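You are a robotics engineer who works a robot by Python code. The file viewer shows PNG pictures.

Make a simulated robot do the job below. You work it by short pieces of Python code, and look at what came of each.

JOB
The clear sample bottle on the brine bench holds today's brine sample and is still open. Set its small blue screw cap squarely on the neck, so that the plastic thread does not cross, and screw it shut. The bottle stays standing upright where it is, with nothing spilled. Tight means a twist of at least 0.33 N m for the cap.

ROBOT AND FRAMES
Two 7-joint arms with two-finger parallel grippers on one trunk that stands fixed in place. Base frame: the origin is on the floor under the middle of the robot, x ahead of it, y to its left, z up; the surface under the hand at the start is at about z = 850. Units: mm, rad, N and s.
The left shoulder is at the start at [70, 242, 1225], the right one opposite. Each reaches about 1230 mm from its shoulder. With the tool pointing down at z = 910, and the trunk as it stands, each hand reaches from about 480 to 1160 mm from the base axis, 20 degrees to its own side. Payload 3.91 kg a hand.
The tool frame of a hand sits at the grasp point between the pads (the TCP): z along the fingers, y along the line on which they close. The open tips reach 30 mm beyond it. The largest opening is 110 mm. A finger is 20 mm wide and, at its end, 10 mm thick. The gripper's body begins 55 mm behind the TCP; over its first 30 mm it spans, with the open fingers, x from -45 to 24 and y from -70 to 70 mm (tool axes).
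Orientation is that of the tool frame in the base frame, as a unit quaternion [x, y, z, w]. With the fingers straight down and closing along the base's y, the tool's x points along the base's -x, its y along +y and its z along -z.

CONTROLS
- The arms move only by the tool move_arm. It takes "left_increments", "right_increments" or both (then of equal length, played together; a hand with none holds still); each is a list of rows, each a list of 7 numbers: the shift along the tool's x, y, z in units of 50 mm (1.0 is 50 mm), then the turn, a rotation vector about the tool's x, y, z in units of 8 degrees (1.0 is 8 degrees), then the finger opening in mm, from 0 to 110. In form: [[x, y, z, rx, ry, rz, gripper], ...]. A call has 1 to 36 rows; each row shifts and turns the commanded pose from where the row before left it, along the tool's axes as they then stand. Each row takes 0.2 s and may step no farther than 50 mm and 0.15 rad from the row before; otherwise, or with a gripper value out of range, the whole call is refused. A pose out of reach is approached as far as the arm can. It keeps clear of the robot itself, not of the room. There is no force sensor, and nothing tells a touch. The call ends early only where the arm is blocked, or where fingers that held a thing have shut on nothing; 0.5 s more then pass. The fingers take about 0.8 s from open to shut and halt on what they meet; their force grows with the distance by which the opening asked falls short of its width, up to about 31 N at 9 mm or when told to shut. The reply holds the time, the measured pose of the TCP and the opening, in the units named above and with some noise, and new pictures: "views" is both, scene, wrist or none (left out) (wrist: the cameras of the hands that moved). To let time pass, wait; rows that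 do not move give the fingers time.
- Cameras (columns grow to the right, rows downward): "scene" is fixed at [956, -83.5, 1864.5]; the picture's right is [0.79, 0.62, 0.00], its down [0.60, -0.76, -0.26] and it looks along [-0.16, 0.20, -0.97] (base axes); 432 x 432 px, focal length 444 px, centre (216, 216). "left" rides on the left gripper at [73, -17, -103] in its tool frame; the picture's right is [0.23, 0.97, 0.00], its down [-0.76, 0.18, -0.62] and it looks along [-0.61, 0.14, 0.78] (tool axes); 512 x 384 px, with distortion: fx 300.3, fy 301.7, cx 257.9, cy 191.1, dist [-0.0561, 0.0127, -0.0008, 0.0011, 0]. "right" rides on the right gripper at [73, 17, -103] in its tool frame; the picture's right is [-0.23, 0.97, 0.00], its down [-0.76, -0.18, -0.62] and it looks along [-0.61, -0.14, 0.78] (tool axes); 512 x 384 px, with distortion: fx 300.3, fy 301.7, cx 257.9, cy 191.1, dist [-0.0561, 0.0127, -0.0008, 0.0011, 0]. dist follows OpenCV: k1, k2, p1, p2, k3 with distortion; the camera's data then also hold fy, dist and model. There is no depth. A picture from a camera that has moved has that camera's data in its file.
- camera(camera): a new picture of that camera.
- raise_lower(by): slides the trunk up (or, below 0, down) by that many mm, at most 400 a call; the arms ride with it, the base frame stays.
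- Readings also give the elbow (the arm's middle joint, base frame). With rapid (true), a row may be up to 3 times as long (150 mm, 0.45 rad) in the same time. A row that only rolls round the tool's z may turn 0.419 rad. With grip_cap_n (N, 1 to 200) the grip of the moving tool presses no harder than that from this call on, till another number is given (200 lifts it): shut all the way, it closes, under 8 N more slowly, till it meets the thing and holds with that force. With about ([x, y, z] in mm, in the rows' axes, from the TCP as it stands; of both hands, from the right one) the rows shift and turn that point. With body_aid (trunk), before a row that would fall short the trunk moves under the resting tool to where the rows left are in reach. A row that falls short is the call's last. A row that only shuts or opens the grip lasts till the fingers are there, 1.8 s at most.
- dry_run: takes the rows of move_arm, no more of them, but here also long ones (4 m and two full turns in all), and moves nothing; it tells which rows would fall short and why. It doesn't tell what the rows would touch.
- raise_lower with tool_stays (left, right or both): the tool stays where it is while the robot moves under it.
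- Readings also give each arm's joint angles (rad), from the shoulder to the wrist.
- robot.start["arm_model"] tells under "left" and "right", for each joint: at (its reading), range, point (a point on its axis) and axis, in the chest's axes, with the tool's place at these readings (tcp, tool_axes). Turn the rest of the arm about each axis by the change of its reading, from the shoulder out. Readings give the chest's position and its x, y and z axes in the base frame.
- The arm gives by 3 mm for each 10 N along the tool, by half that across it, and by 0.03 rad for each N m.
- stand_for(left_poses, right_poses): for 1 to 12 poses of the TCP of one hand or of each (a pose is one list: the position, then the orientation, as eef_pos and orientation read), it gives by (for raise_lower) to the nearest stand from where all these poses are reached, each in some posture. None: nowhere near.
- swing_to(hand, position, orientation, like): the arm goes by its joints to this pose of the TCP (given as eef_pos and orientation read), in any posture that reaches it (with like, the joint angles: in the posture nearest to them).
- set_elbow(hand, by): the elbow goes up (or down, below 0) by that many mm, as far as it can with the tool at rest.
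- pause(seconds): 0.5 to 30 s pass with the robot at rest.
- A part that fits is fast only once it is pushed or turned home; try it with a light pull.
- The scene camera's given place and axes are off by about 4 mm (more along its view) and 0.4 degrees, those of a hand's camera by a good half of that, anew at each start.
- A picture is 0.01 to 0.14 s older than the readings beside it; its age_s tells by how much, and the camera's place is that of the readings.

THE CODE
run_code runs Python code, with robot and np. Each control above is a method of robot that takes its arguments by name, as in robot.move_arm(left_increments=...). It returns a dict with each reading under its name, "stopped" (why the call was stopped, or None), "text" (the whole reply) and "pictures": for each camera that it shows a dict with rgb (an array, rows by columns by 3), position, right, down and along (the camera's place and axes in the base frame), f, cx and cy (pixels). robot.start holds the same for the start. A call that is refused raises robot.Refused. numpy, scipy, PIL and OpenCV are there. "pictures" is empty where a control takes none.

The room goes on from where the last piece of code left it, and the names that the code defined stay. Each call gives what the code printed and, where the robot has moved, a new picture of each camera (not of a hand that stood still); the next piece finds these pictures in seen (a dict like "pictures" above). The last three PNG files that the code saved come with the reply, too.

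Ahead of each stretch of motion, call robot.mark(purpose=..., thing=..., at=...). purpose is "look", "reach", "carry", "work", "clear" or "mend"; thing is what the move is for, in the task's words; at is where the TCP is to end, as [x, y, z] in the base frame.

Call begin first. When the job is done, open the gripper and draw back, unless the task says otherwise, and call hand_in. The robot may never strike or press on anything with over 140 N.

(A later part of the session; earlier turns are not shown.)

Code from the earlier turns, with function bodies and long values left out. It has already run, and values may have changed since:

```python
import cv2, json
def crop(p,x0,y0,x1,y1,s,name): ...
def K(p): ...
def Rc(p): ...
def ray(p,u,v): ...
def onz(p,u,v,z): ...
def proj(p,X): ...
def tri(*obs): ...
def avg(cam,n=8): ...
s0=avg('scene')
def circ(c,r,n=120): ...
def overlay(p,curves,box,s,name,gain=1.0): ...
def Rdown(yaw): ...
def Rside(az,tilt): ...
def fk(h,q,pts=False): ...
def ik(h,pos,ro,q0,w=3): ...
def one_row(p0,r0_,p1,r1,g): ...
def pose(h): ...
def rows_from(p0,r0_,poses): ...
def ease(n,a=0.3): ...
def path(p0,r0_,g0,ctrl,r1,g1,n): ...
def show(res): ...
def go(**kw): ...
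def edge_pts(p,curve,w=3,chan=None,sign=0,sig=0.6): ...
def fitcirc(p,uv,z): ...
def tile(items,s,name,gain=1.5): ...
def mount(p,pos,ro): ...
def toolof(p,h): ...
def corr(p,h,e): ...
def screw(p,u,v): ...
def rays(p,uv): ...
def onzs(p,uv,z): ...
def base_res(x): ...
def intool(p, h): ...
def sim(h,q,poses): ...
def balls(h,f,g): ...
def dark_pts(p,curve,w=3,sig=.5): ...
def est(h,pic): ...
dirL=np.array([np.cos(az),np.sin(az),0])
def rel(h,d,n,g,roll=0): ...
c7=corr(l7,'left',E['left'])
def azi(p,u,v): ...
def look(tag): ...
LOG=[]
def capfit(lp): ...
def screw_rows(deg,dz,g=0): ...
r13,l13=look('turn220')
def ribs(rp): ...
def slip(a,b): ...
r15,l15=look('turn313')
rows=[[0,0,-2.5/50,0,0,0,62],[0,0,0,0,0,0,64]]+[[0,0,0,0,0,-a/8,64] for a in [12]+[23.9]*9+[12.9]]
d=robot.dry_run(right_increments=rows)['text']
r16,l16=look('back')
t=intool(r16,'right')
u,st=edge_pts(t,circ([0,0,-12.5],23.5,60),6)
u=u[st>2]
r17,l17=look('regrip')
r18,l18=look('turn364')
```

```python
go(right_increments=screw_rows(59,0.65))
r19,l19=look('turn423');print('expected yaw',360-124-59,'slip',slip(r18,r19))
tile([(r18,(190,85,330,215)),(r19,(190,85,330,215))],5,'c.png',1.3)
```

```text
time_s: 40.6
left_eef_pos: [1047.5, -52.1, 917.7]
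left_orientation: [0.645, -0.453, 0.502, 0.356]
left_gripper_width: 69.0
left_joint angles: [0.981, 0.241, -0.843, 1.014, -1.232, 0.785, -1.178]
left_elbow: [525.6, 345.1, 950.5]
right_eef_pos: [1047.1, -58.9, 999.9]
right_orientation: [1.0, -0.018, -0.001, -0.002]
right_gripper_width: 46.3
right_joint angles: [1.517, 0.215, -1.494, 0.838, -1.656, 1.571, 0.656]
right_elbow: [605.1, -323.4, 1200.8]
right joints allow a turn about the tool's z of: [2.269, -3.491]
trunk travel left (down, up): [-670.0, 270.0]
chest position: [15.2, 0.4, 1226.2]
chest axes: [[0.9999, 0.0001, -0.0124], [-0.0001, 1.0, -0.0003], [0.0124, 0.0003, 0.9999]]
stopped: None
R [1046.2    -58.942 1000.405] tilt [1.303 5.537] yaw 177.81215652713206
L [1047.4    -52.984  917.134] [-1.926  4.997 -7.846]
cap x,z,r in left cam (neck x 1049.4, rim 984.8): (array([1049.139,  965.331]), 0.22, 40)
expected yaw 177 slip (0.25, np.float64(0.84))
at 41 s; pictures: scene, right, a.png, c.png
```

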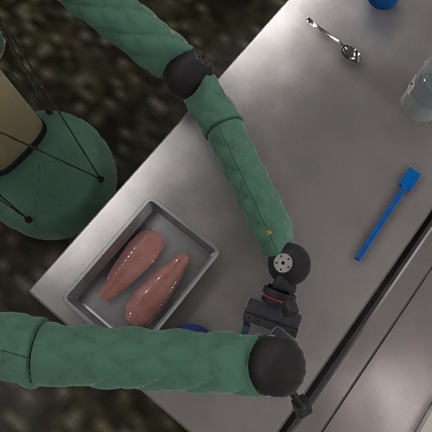

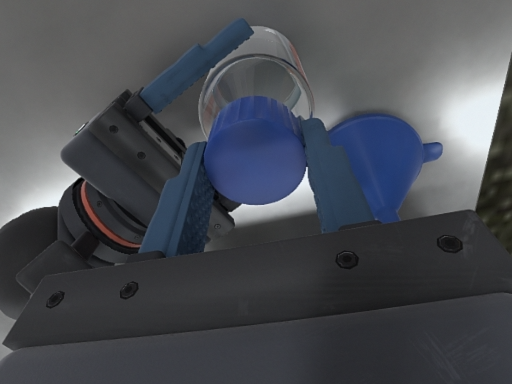

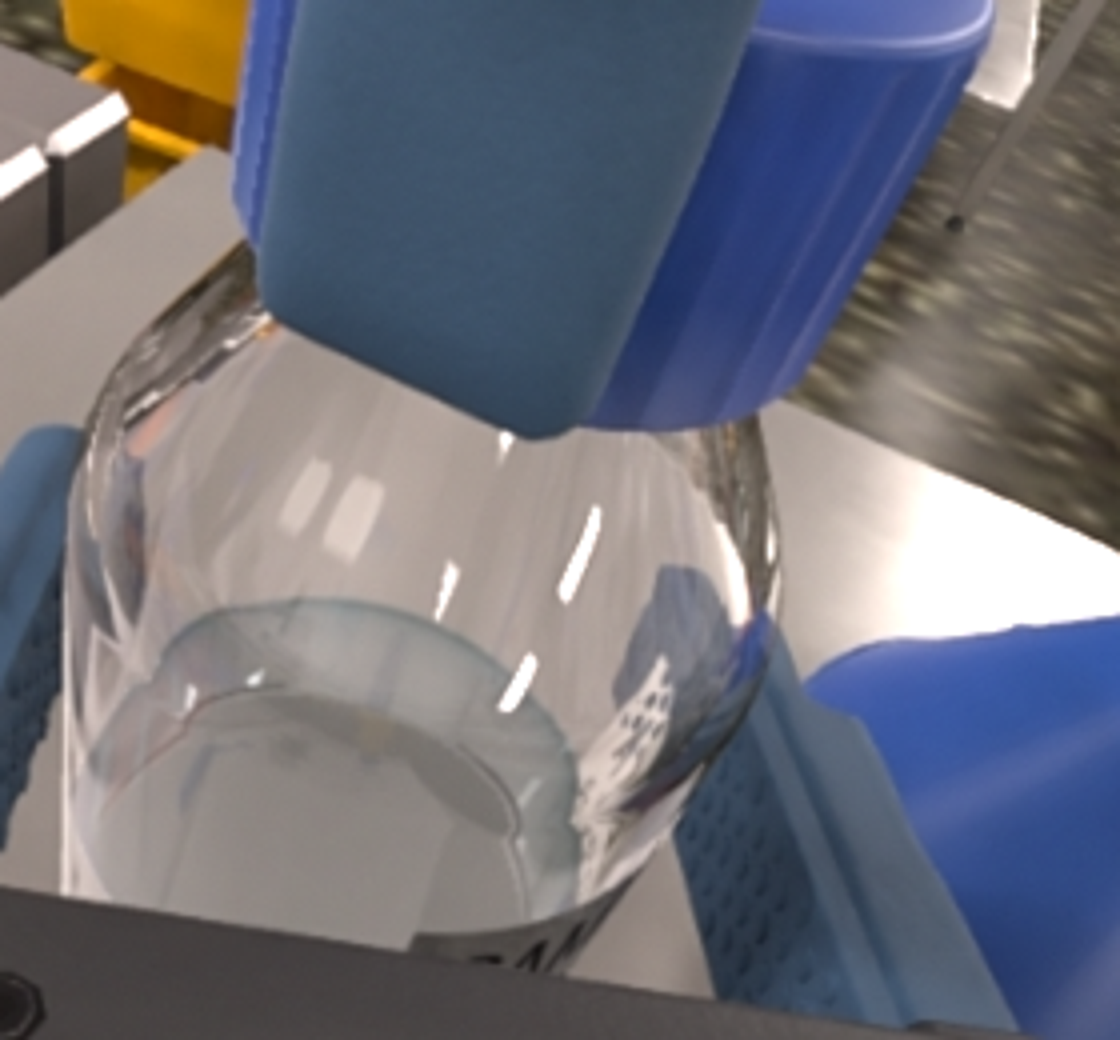

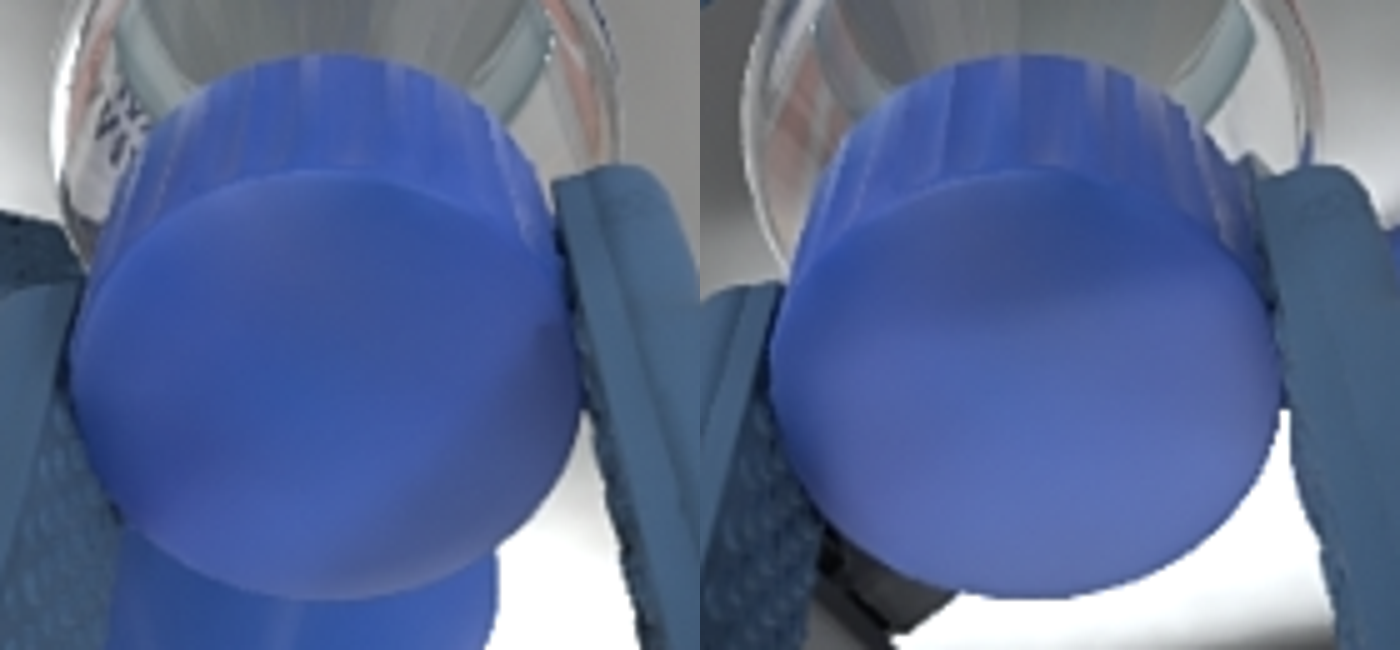

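```python
def bgyaw(la,lb):
    ga=np.clip(la['rgb'].mean(2)*2,0,255).astype(np.uint8);gb=np.clip(lb['rgb'].mean(2)*2,0,255).astype(np.uint8)
    m=np.zeros_like(ga);m[5:115,425:505]=255
    a=cv2.goodFeaturesToTrack(ga,80,.01,4,mask=m);b,s,_=cv2.calcOpticalFlowPyrLK(ga,gb,a,None,winSize=(15,15))
    ra,rb=rays(c7,a[s[:,0]==1,0]),rays(c7,b[s[:,0]==1,0]);return round(float(np.median(np.arctan2(ra[:,1],ra[:,0])-np.arctan2(rb[:,1],rb[:,0]))*1000),1)
print([(t,bgyaw(l17,l)) for t,_,_,l in LOG])
go(right_increments=screw_rows(12,0.1))
r20,l20=look('turn435');print('expected yaw',165,'slip',slip(r19,r20),'left yaw mrad',bgyaw(l17,l20))
tile([(r19,(190,85,330,215)),(r20,(190,85,330,215))],5,'c.png',1.3)
```

```text
[('lift', 0.2), ('down1', -0.2), ('down2', 0.0), ('down3', 0.4), ('turn220', -0.2), ('turn288', 0.4), ('turn313', 0.2), ('back', 0.3), ('regrip', 0.0), ('turn364', -1.8), ('turn423', -11.0)]
time_s: 41.3
left_eef_pos: [1046.7, -52.5, 917.5]
left_orientation: [0.642, -0.456, 0.501, 0.358]
left_gripper_width: 69.0
left_joint angles: [0.981, 0.239, -0.841, 1.011, -1.229, 0.792, -1.185]
left_elbow: [525.6, 345.1, 950.5]
right_eef_pos: [1047.4, -59.3, 999.8]
right_orientation: [0.992, -0.122, -0.001, -0.003]
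right_gripper_width: 46.3
right_joint angles: [1.515, 0.215, -1.491, 0.838, -1.658, 1.573, 0.864]
right_elbow: [608.0, -320.1, 1202.2]
right joints allow a turn about the tool's z of: [2.094, -3.84]
trunk travel left (down, up): [-670.0, 270.0]
chest position: [15.5, 0.5, 1226.1]
chest axes: [[0.9999, 0.0, -0.0126], [0.0, 1.0, -0.0004], [0.0126, 0.0004, 0.9999]]
stopped: None
R [1048.342  -58.393 1000.178] tilt [-1.04   6.359] yaw 165.9793065872916
L [1046.58   -52.617  916.792] [ -3.518   2.838 -15.363]
cap x,z,r in left cam (neck x 1049.4, rim 984.8): (array([1049.27 ,  965.218]), 0.12, 53)
expected yaw 165 slip (0.75, np.float64(0.97)) left yaw mrad -17.4
at 41 s; pictures: scene, right, a.png, c.png
```

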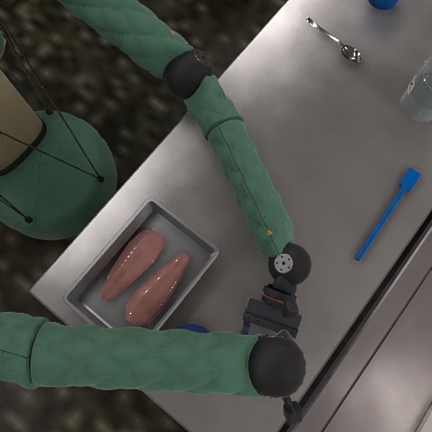

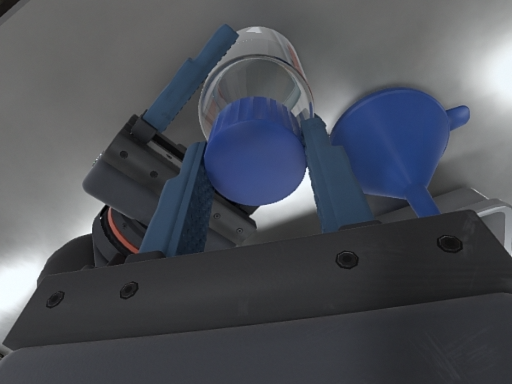

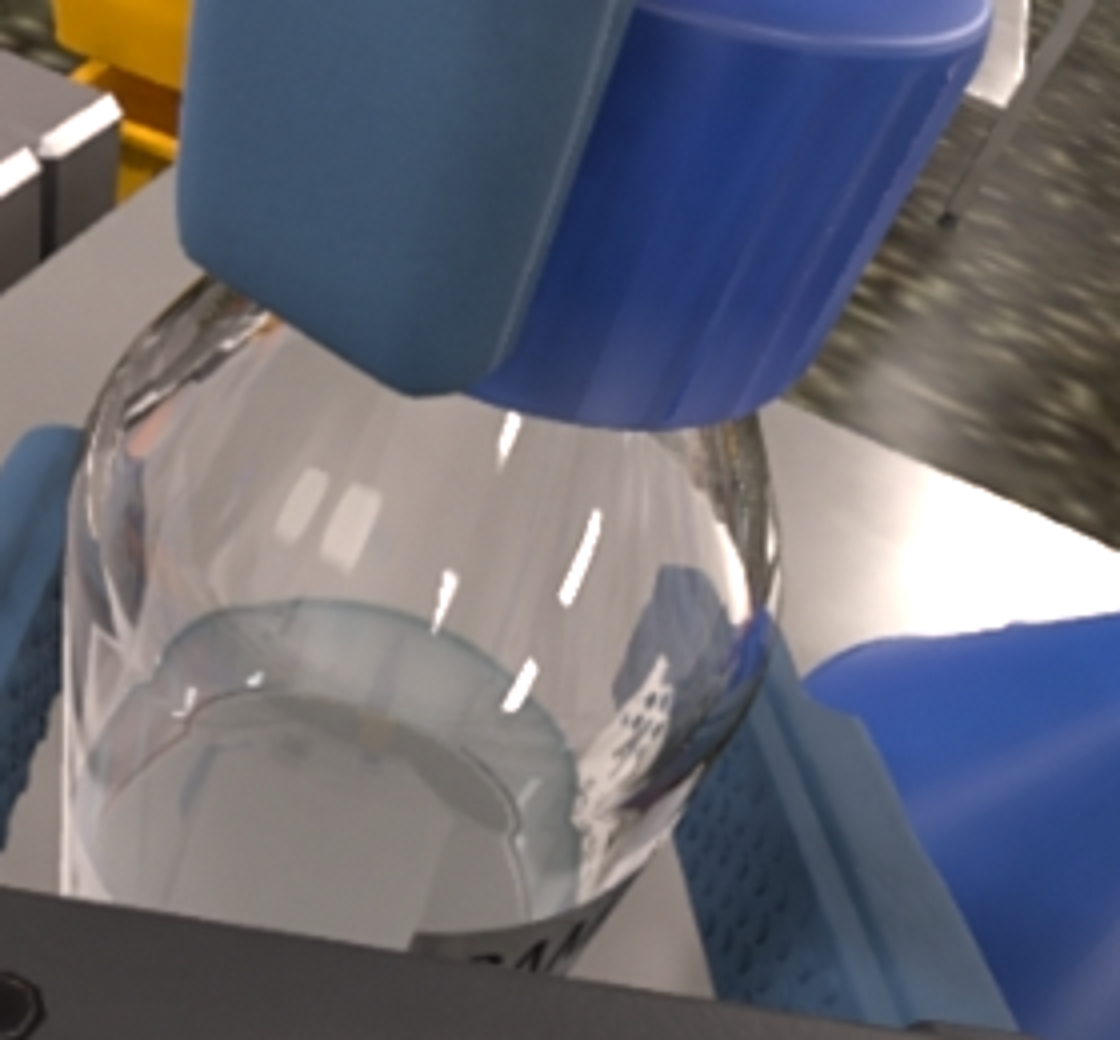

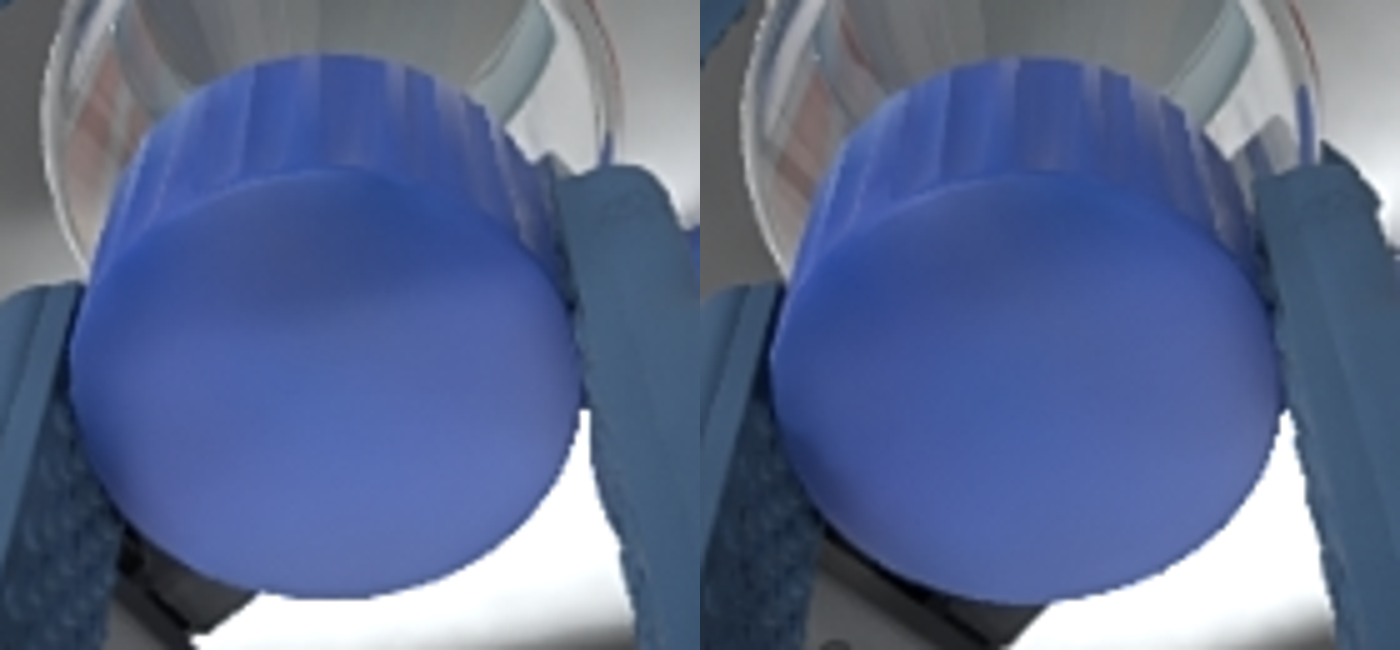

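```python
robot.mark(purpose='clear',thing='small blue screw cap',at=[1000,-130,1150])
go(right_increments=[[0,0,0,0,0,0,72]])
r21,l21=look('released');print('left yaw mrad',bgyaw(l17,l21))
tile([(l20,(205,0,420,125)),(l21,(205,0,420,125))],3,'c.png',1.9)
```

```text
time_s: 42.1
left_eef_pos: [1046.5, -51.9, 917.6]
left_orientation: [0.645, -0.45, 0.506, 0.353]
left_gripper_width: 69.0
left_joint angles: [0.976, 0.244, -0.843, 1.026, -1.237, 0.768, -1.173]
left_elbow: [521.0, 345.2, 950.4]
right_eef_pos: [1050.3, -60.1, 999.6]
right_orientation: [0.992, -0.13, -0.001, -0.003]
right_gripper_width: 71.9
right_joint angles: [1.515, 0.213, -1.491, 0.833, -1.658, 1.573, 0.878]
right_elbow: [609.4, -317.6, 1198.2]
right joints allow a turn about the tool's z of: [2.094, -3.84]
trunk travel left (down, up): [-670.0, 270.0]
chest position: [16.2, 0.9, 1226.4]
chest axes: [[0.9999, -0.0001, -0.0129], [0.0001, 1.0, -0.0002], [0.0129, 0.0002, 0.9999]]
stopped: None
R [1048.795  -59.569 1000.505] tilt [-1.405  3.508] yaw 165.01935803725192
L [1046.153  -52.219  918.076] [-9.915 -1.461  3.358]
cap x,z,r in left cam (neck x 1049.4, rim 984.8): (array([1049.368,  965.157]), 0.1, 64)
left yaw mrad 0.9
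at 42 s; pictures: scene, right, a.png, c.png
```

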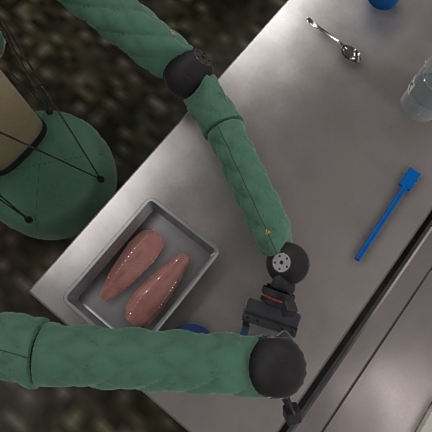

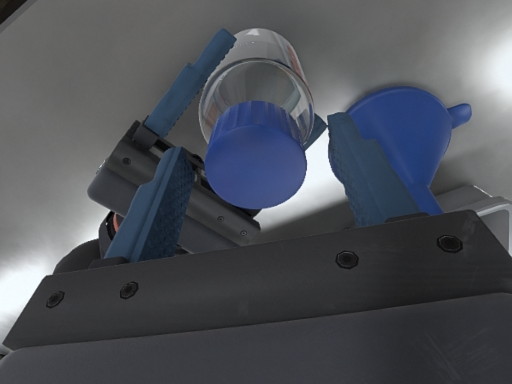

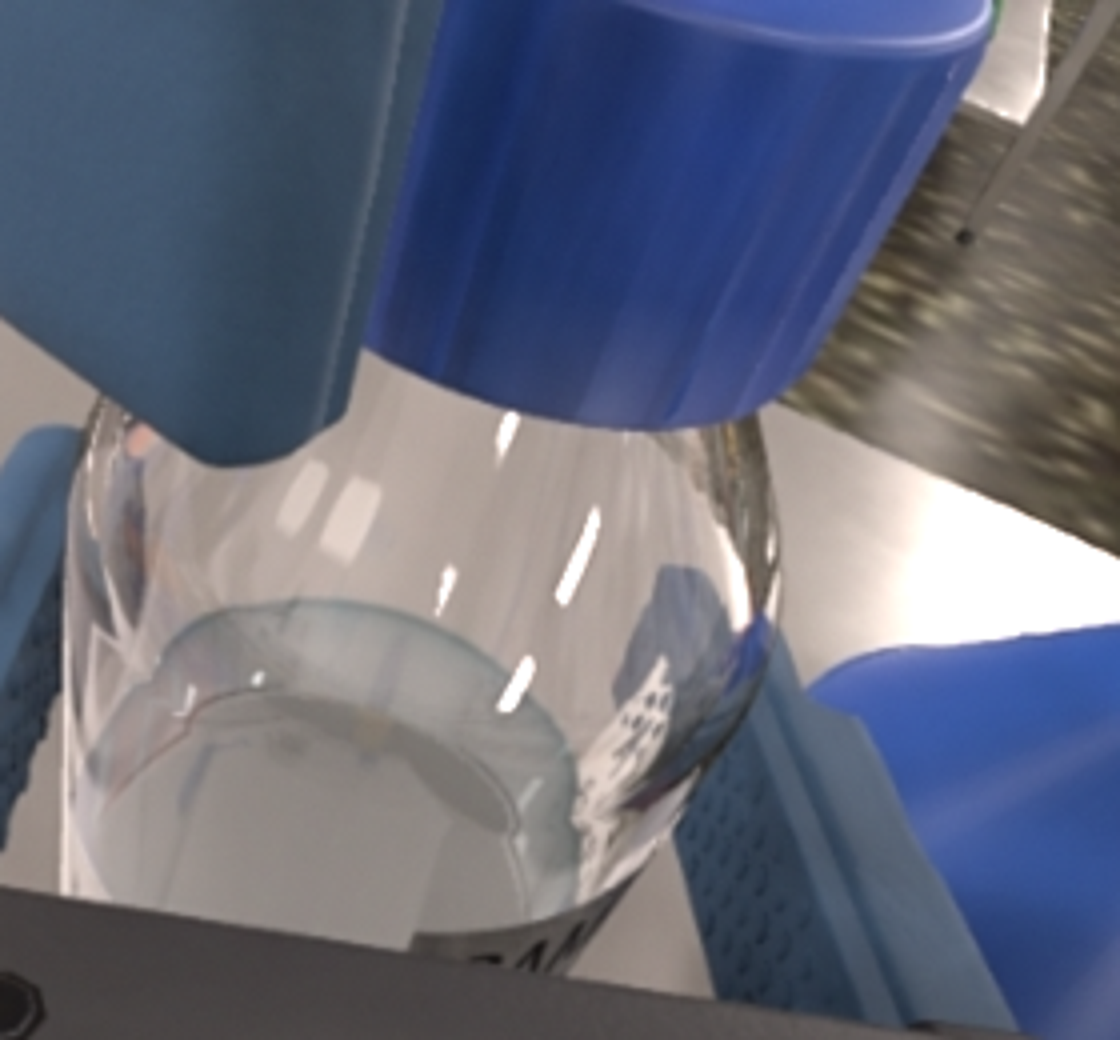

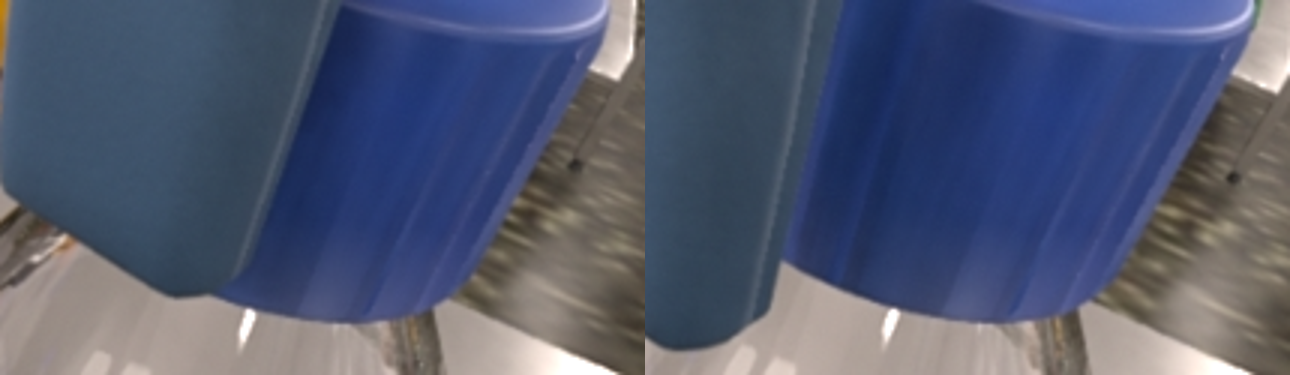

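```python
pr,rr=est('right',r21);pl,rl=est('left',l21)
endR=[950,-190,1140]
PR=path(pr,rr,72,[pr+[0,0,90],pr+[0,0,140],endR],rr,100,12)
endL=pl-135*dirL+[0,0,95]
PL=[(pl,rl,g) for g in(70,84,100)]+path(pl,rl,105,[pl-70*dirL+[0,0,20],endL],rl,110,9)
rowsR=rows_from(pr,rr,PR);rowsL=rows_from(pl,rl,PL)
d=robot.dry_run(right_increments=rowsR,left_increments=rowsL)['text'];print(d);assert d=='every row is in reach'
robot.mark(purpose='clear',thing='clear sample bottle',at=[float(x) for x in endL])
go(right_increments=rowsR,left_increments=rowsL)
l22=avg('left');s22=avg('scene')
crop(np.clip(l22['rgb']*1.7,0,255),150,10,450,240,4,'a.png')
tile([(s0,(0,0,432,432)),(s22,(0,0,432,432))],2,'b.png',1.1)
```

```text
every row is in reach
time_s: 44.9
left_eef_pos: [1001.9, 74.4, 1013.2]
left_orientation: [0.646, -0.45, 0.504, 0.354]
left_gripper_width: 108.7
left_joint angles: [0.979, 0.494, -0.819, 1.314, -1.223, 0.819, -0.983]
left_elbow: [492.8, 473.6, 972.5]
right_eef_pos: [949.7, -191.1, 1140.0]
right_orientation: [0.991, -0.13, -0.001, -0.001]
right_gripper_width: 99.0
right_joint angles: [1.609, 0.557, -1.408, 1.299, -1.592, 1.747, 1.004]
right_elbow: [547.0, -497.5, 1249.2]
left joints allow a turn about the tool's z of: [1.92, -5.236]
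right joints allow a turn about the tool's z of: [1.92, -3.84]
trunk travel left (down, up): [-670.0, 270.0]
chest position: [14.9, 0.1, 1224.5]
chest axes: [[0.9999, 0.0, -0.0119], [0.0, 1.0, 0.0002], [0.0119, -0.0002, 0.9999]]
stopped: None
at 45 s; pictures: scene, right, left, a.png, b.png
```

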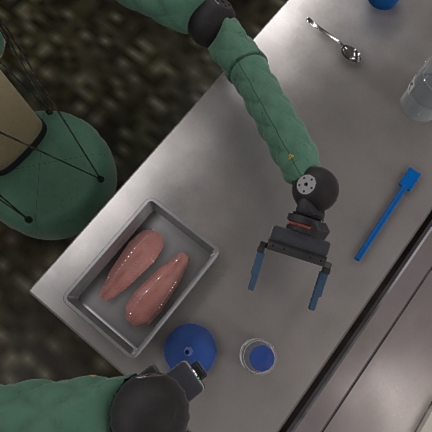

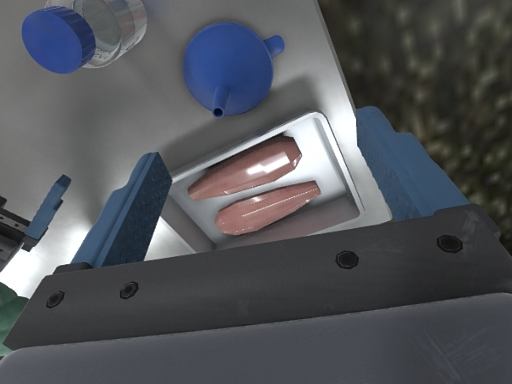

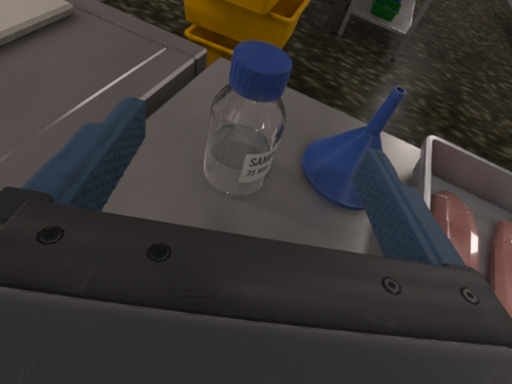

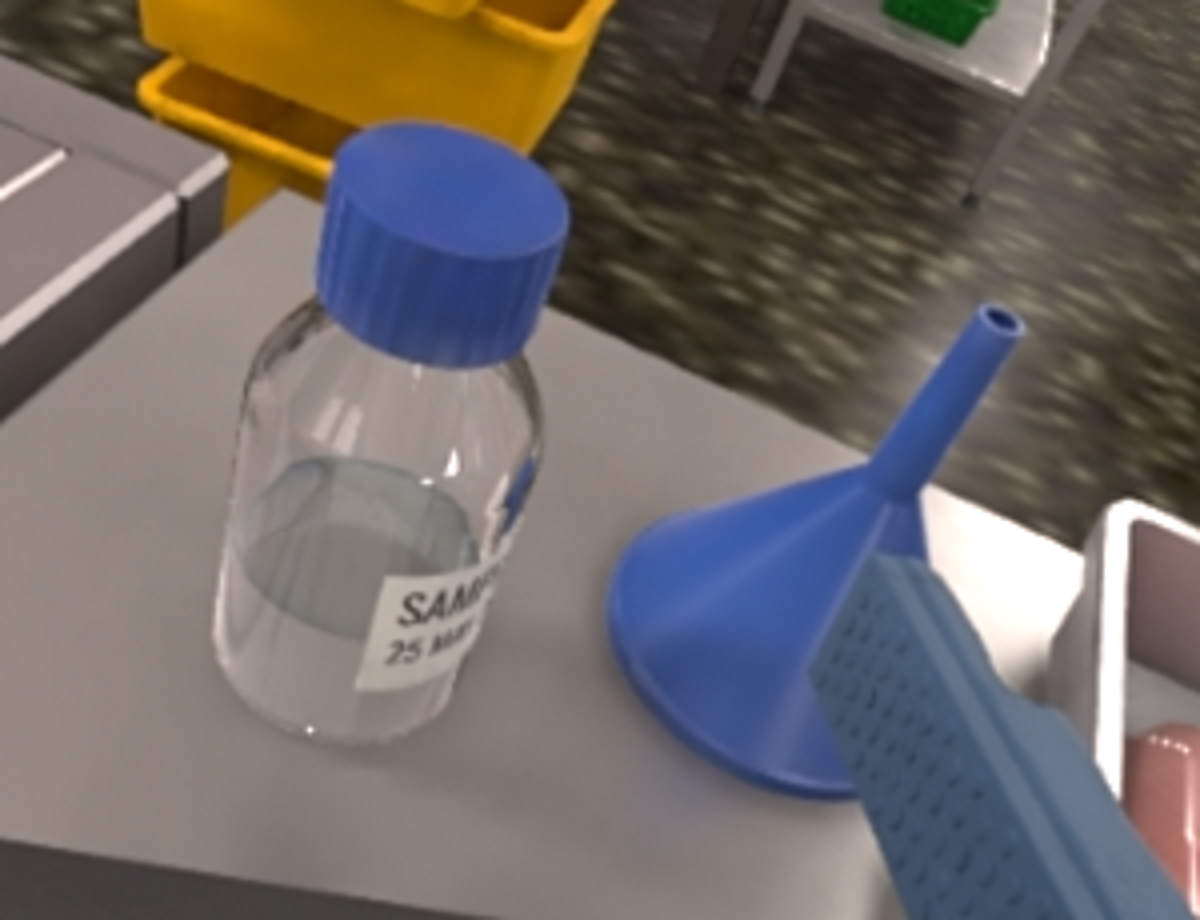

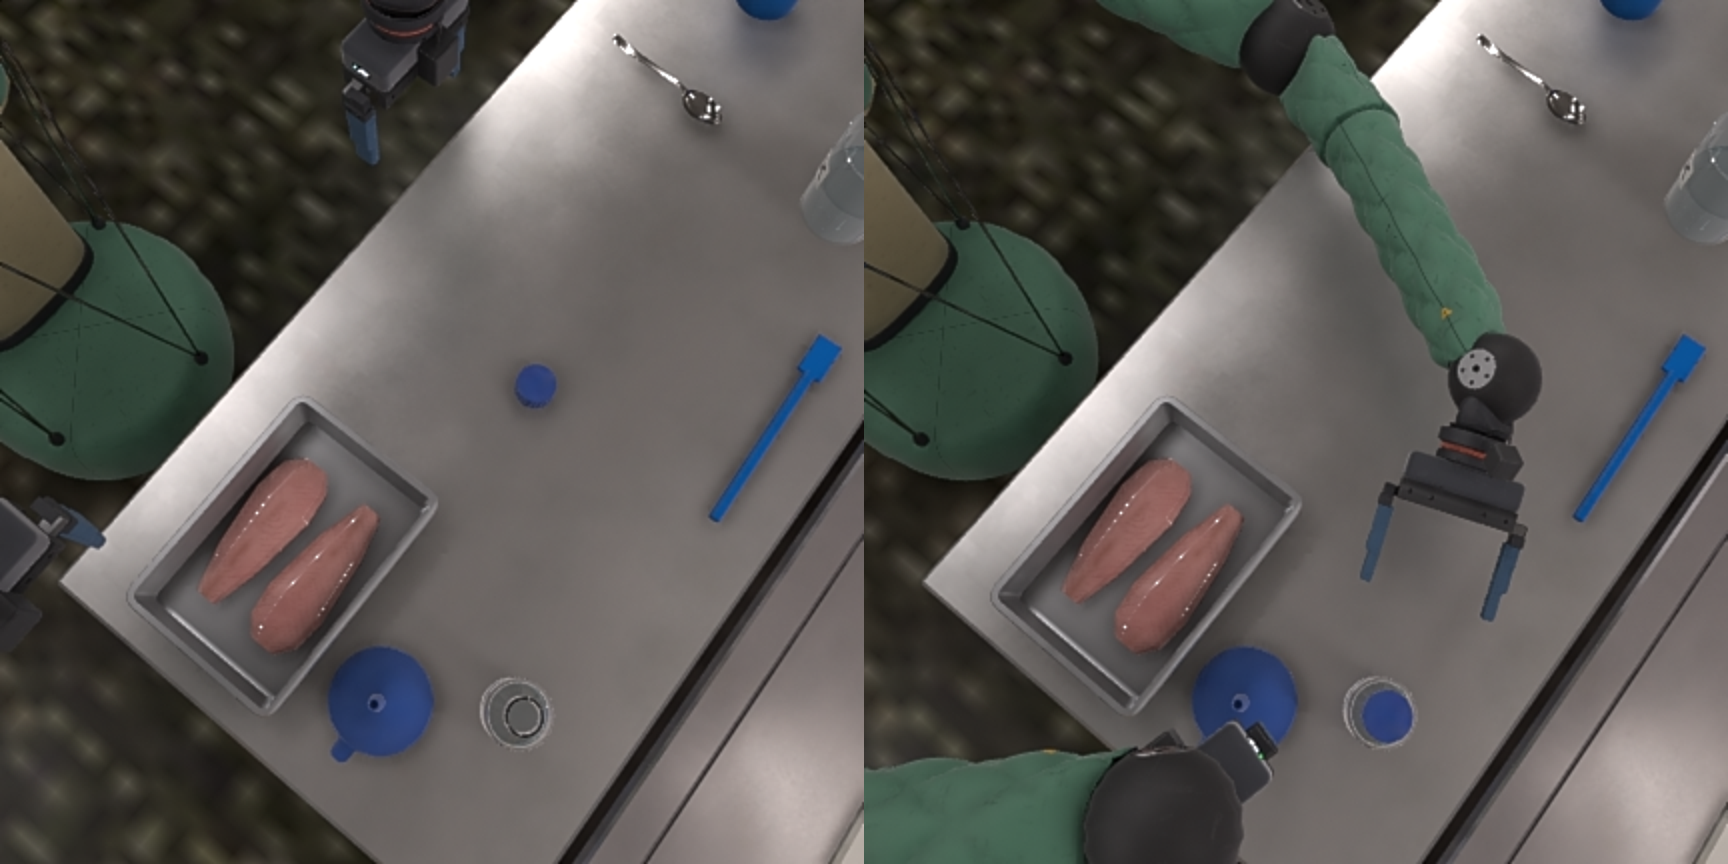

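Request:
hand_in()

```text
Handed in.
```

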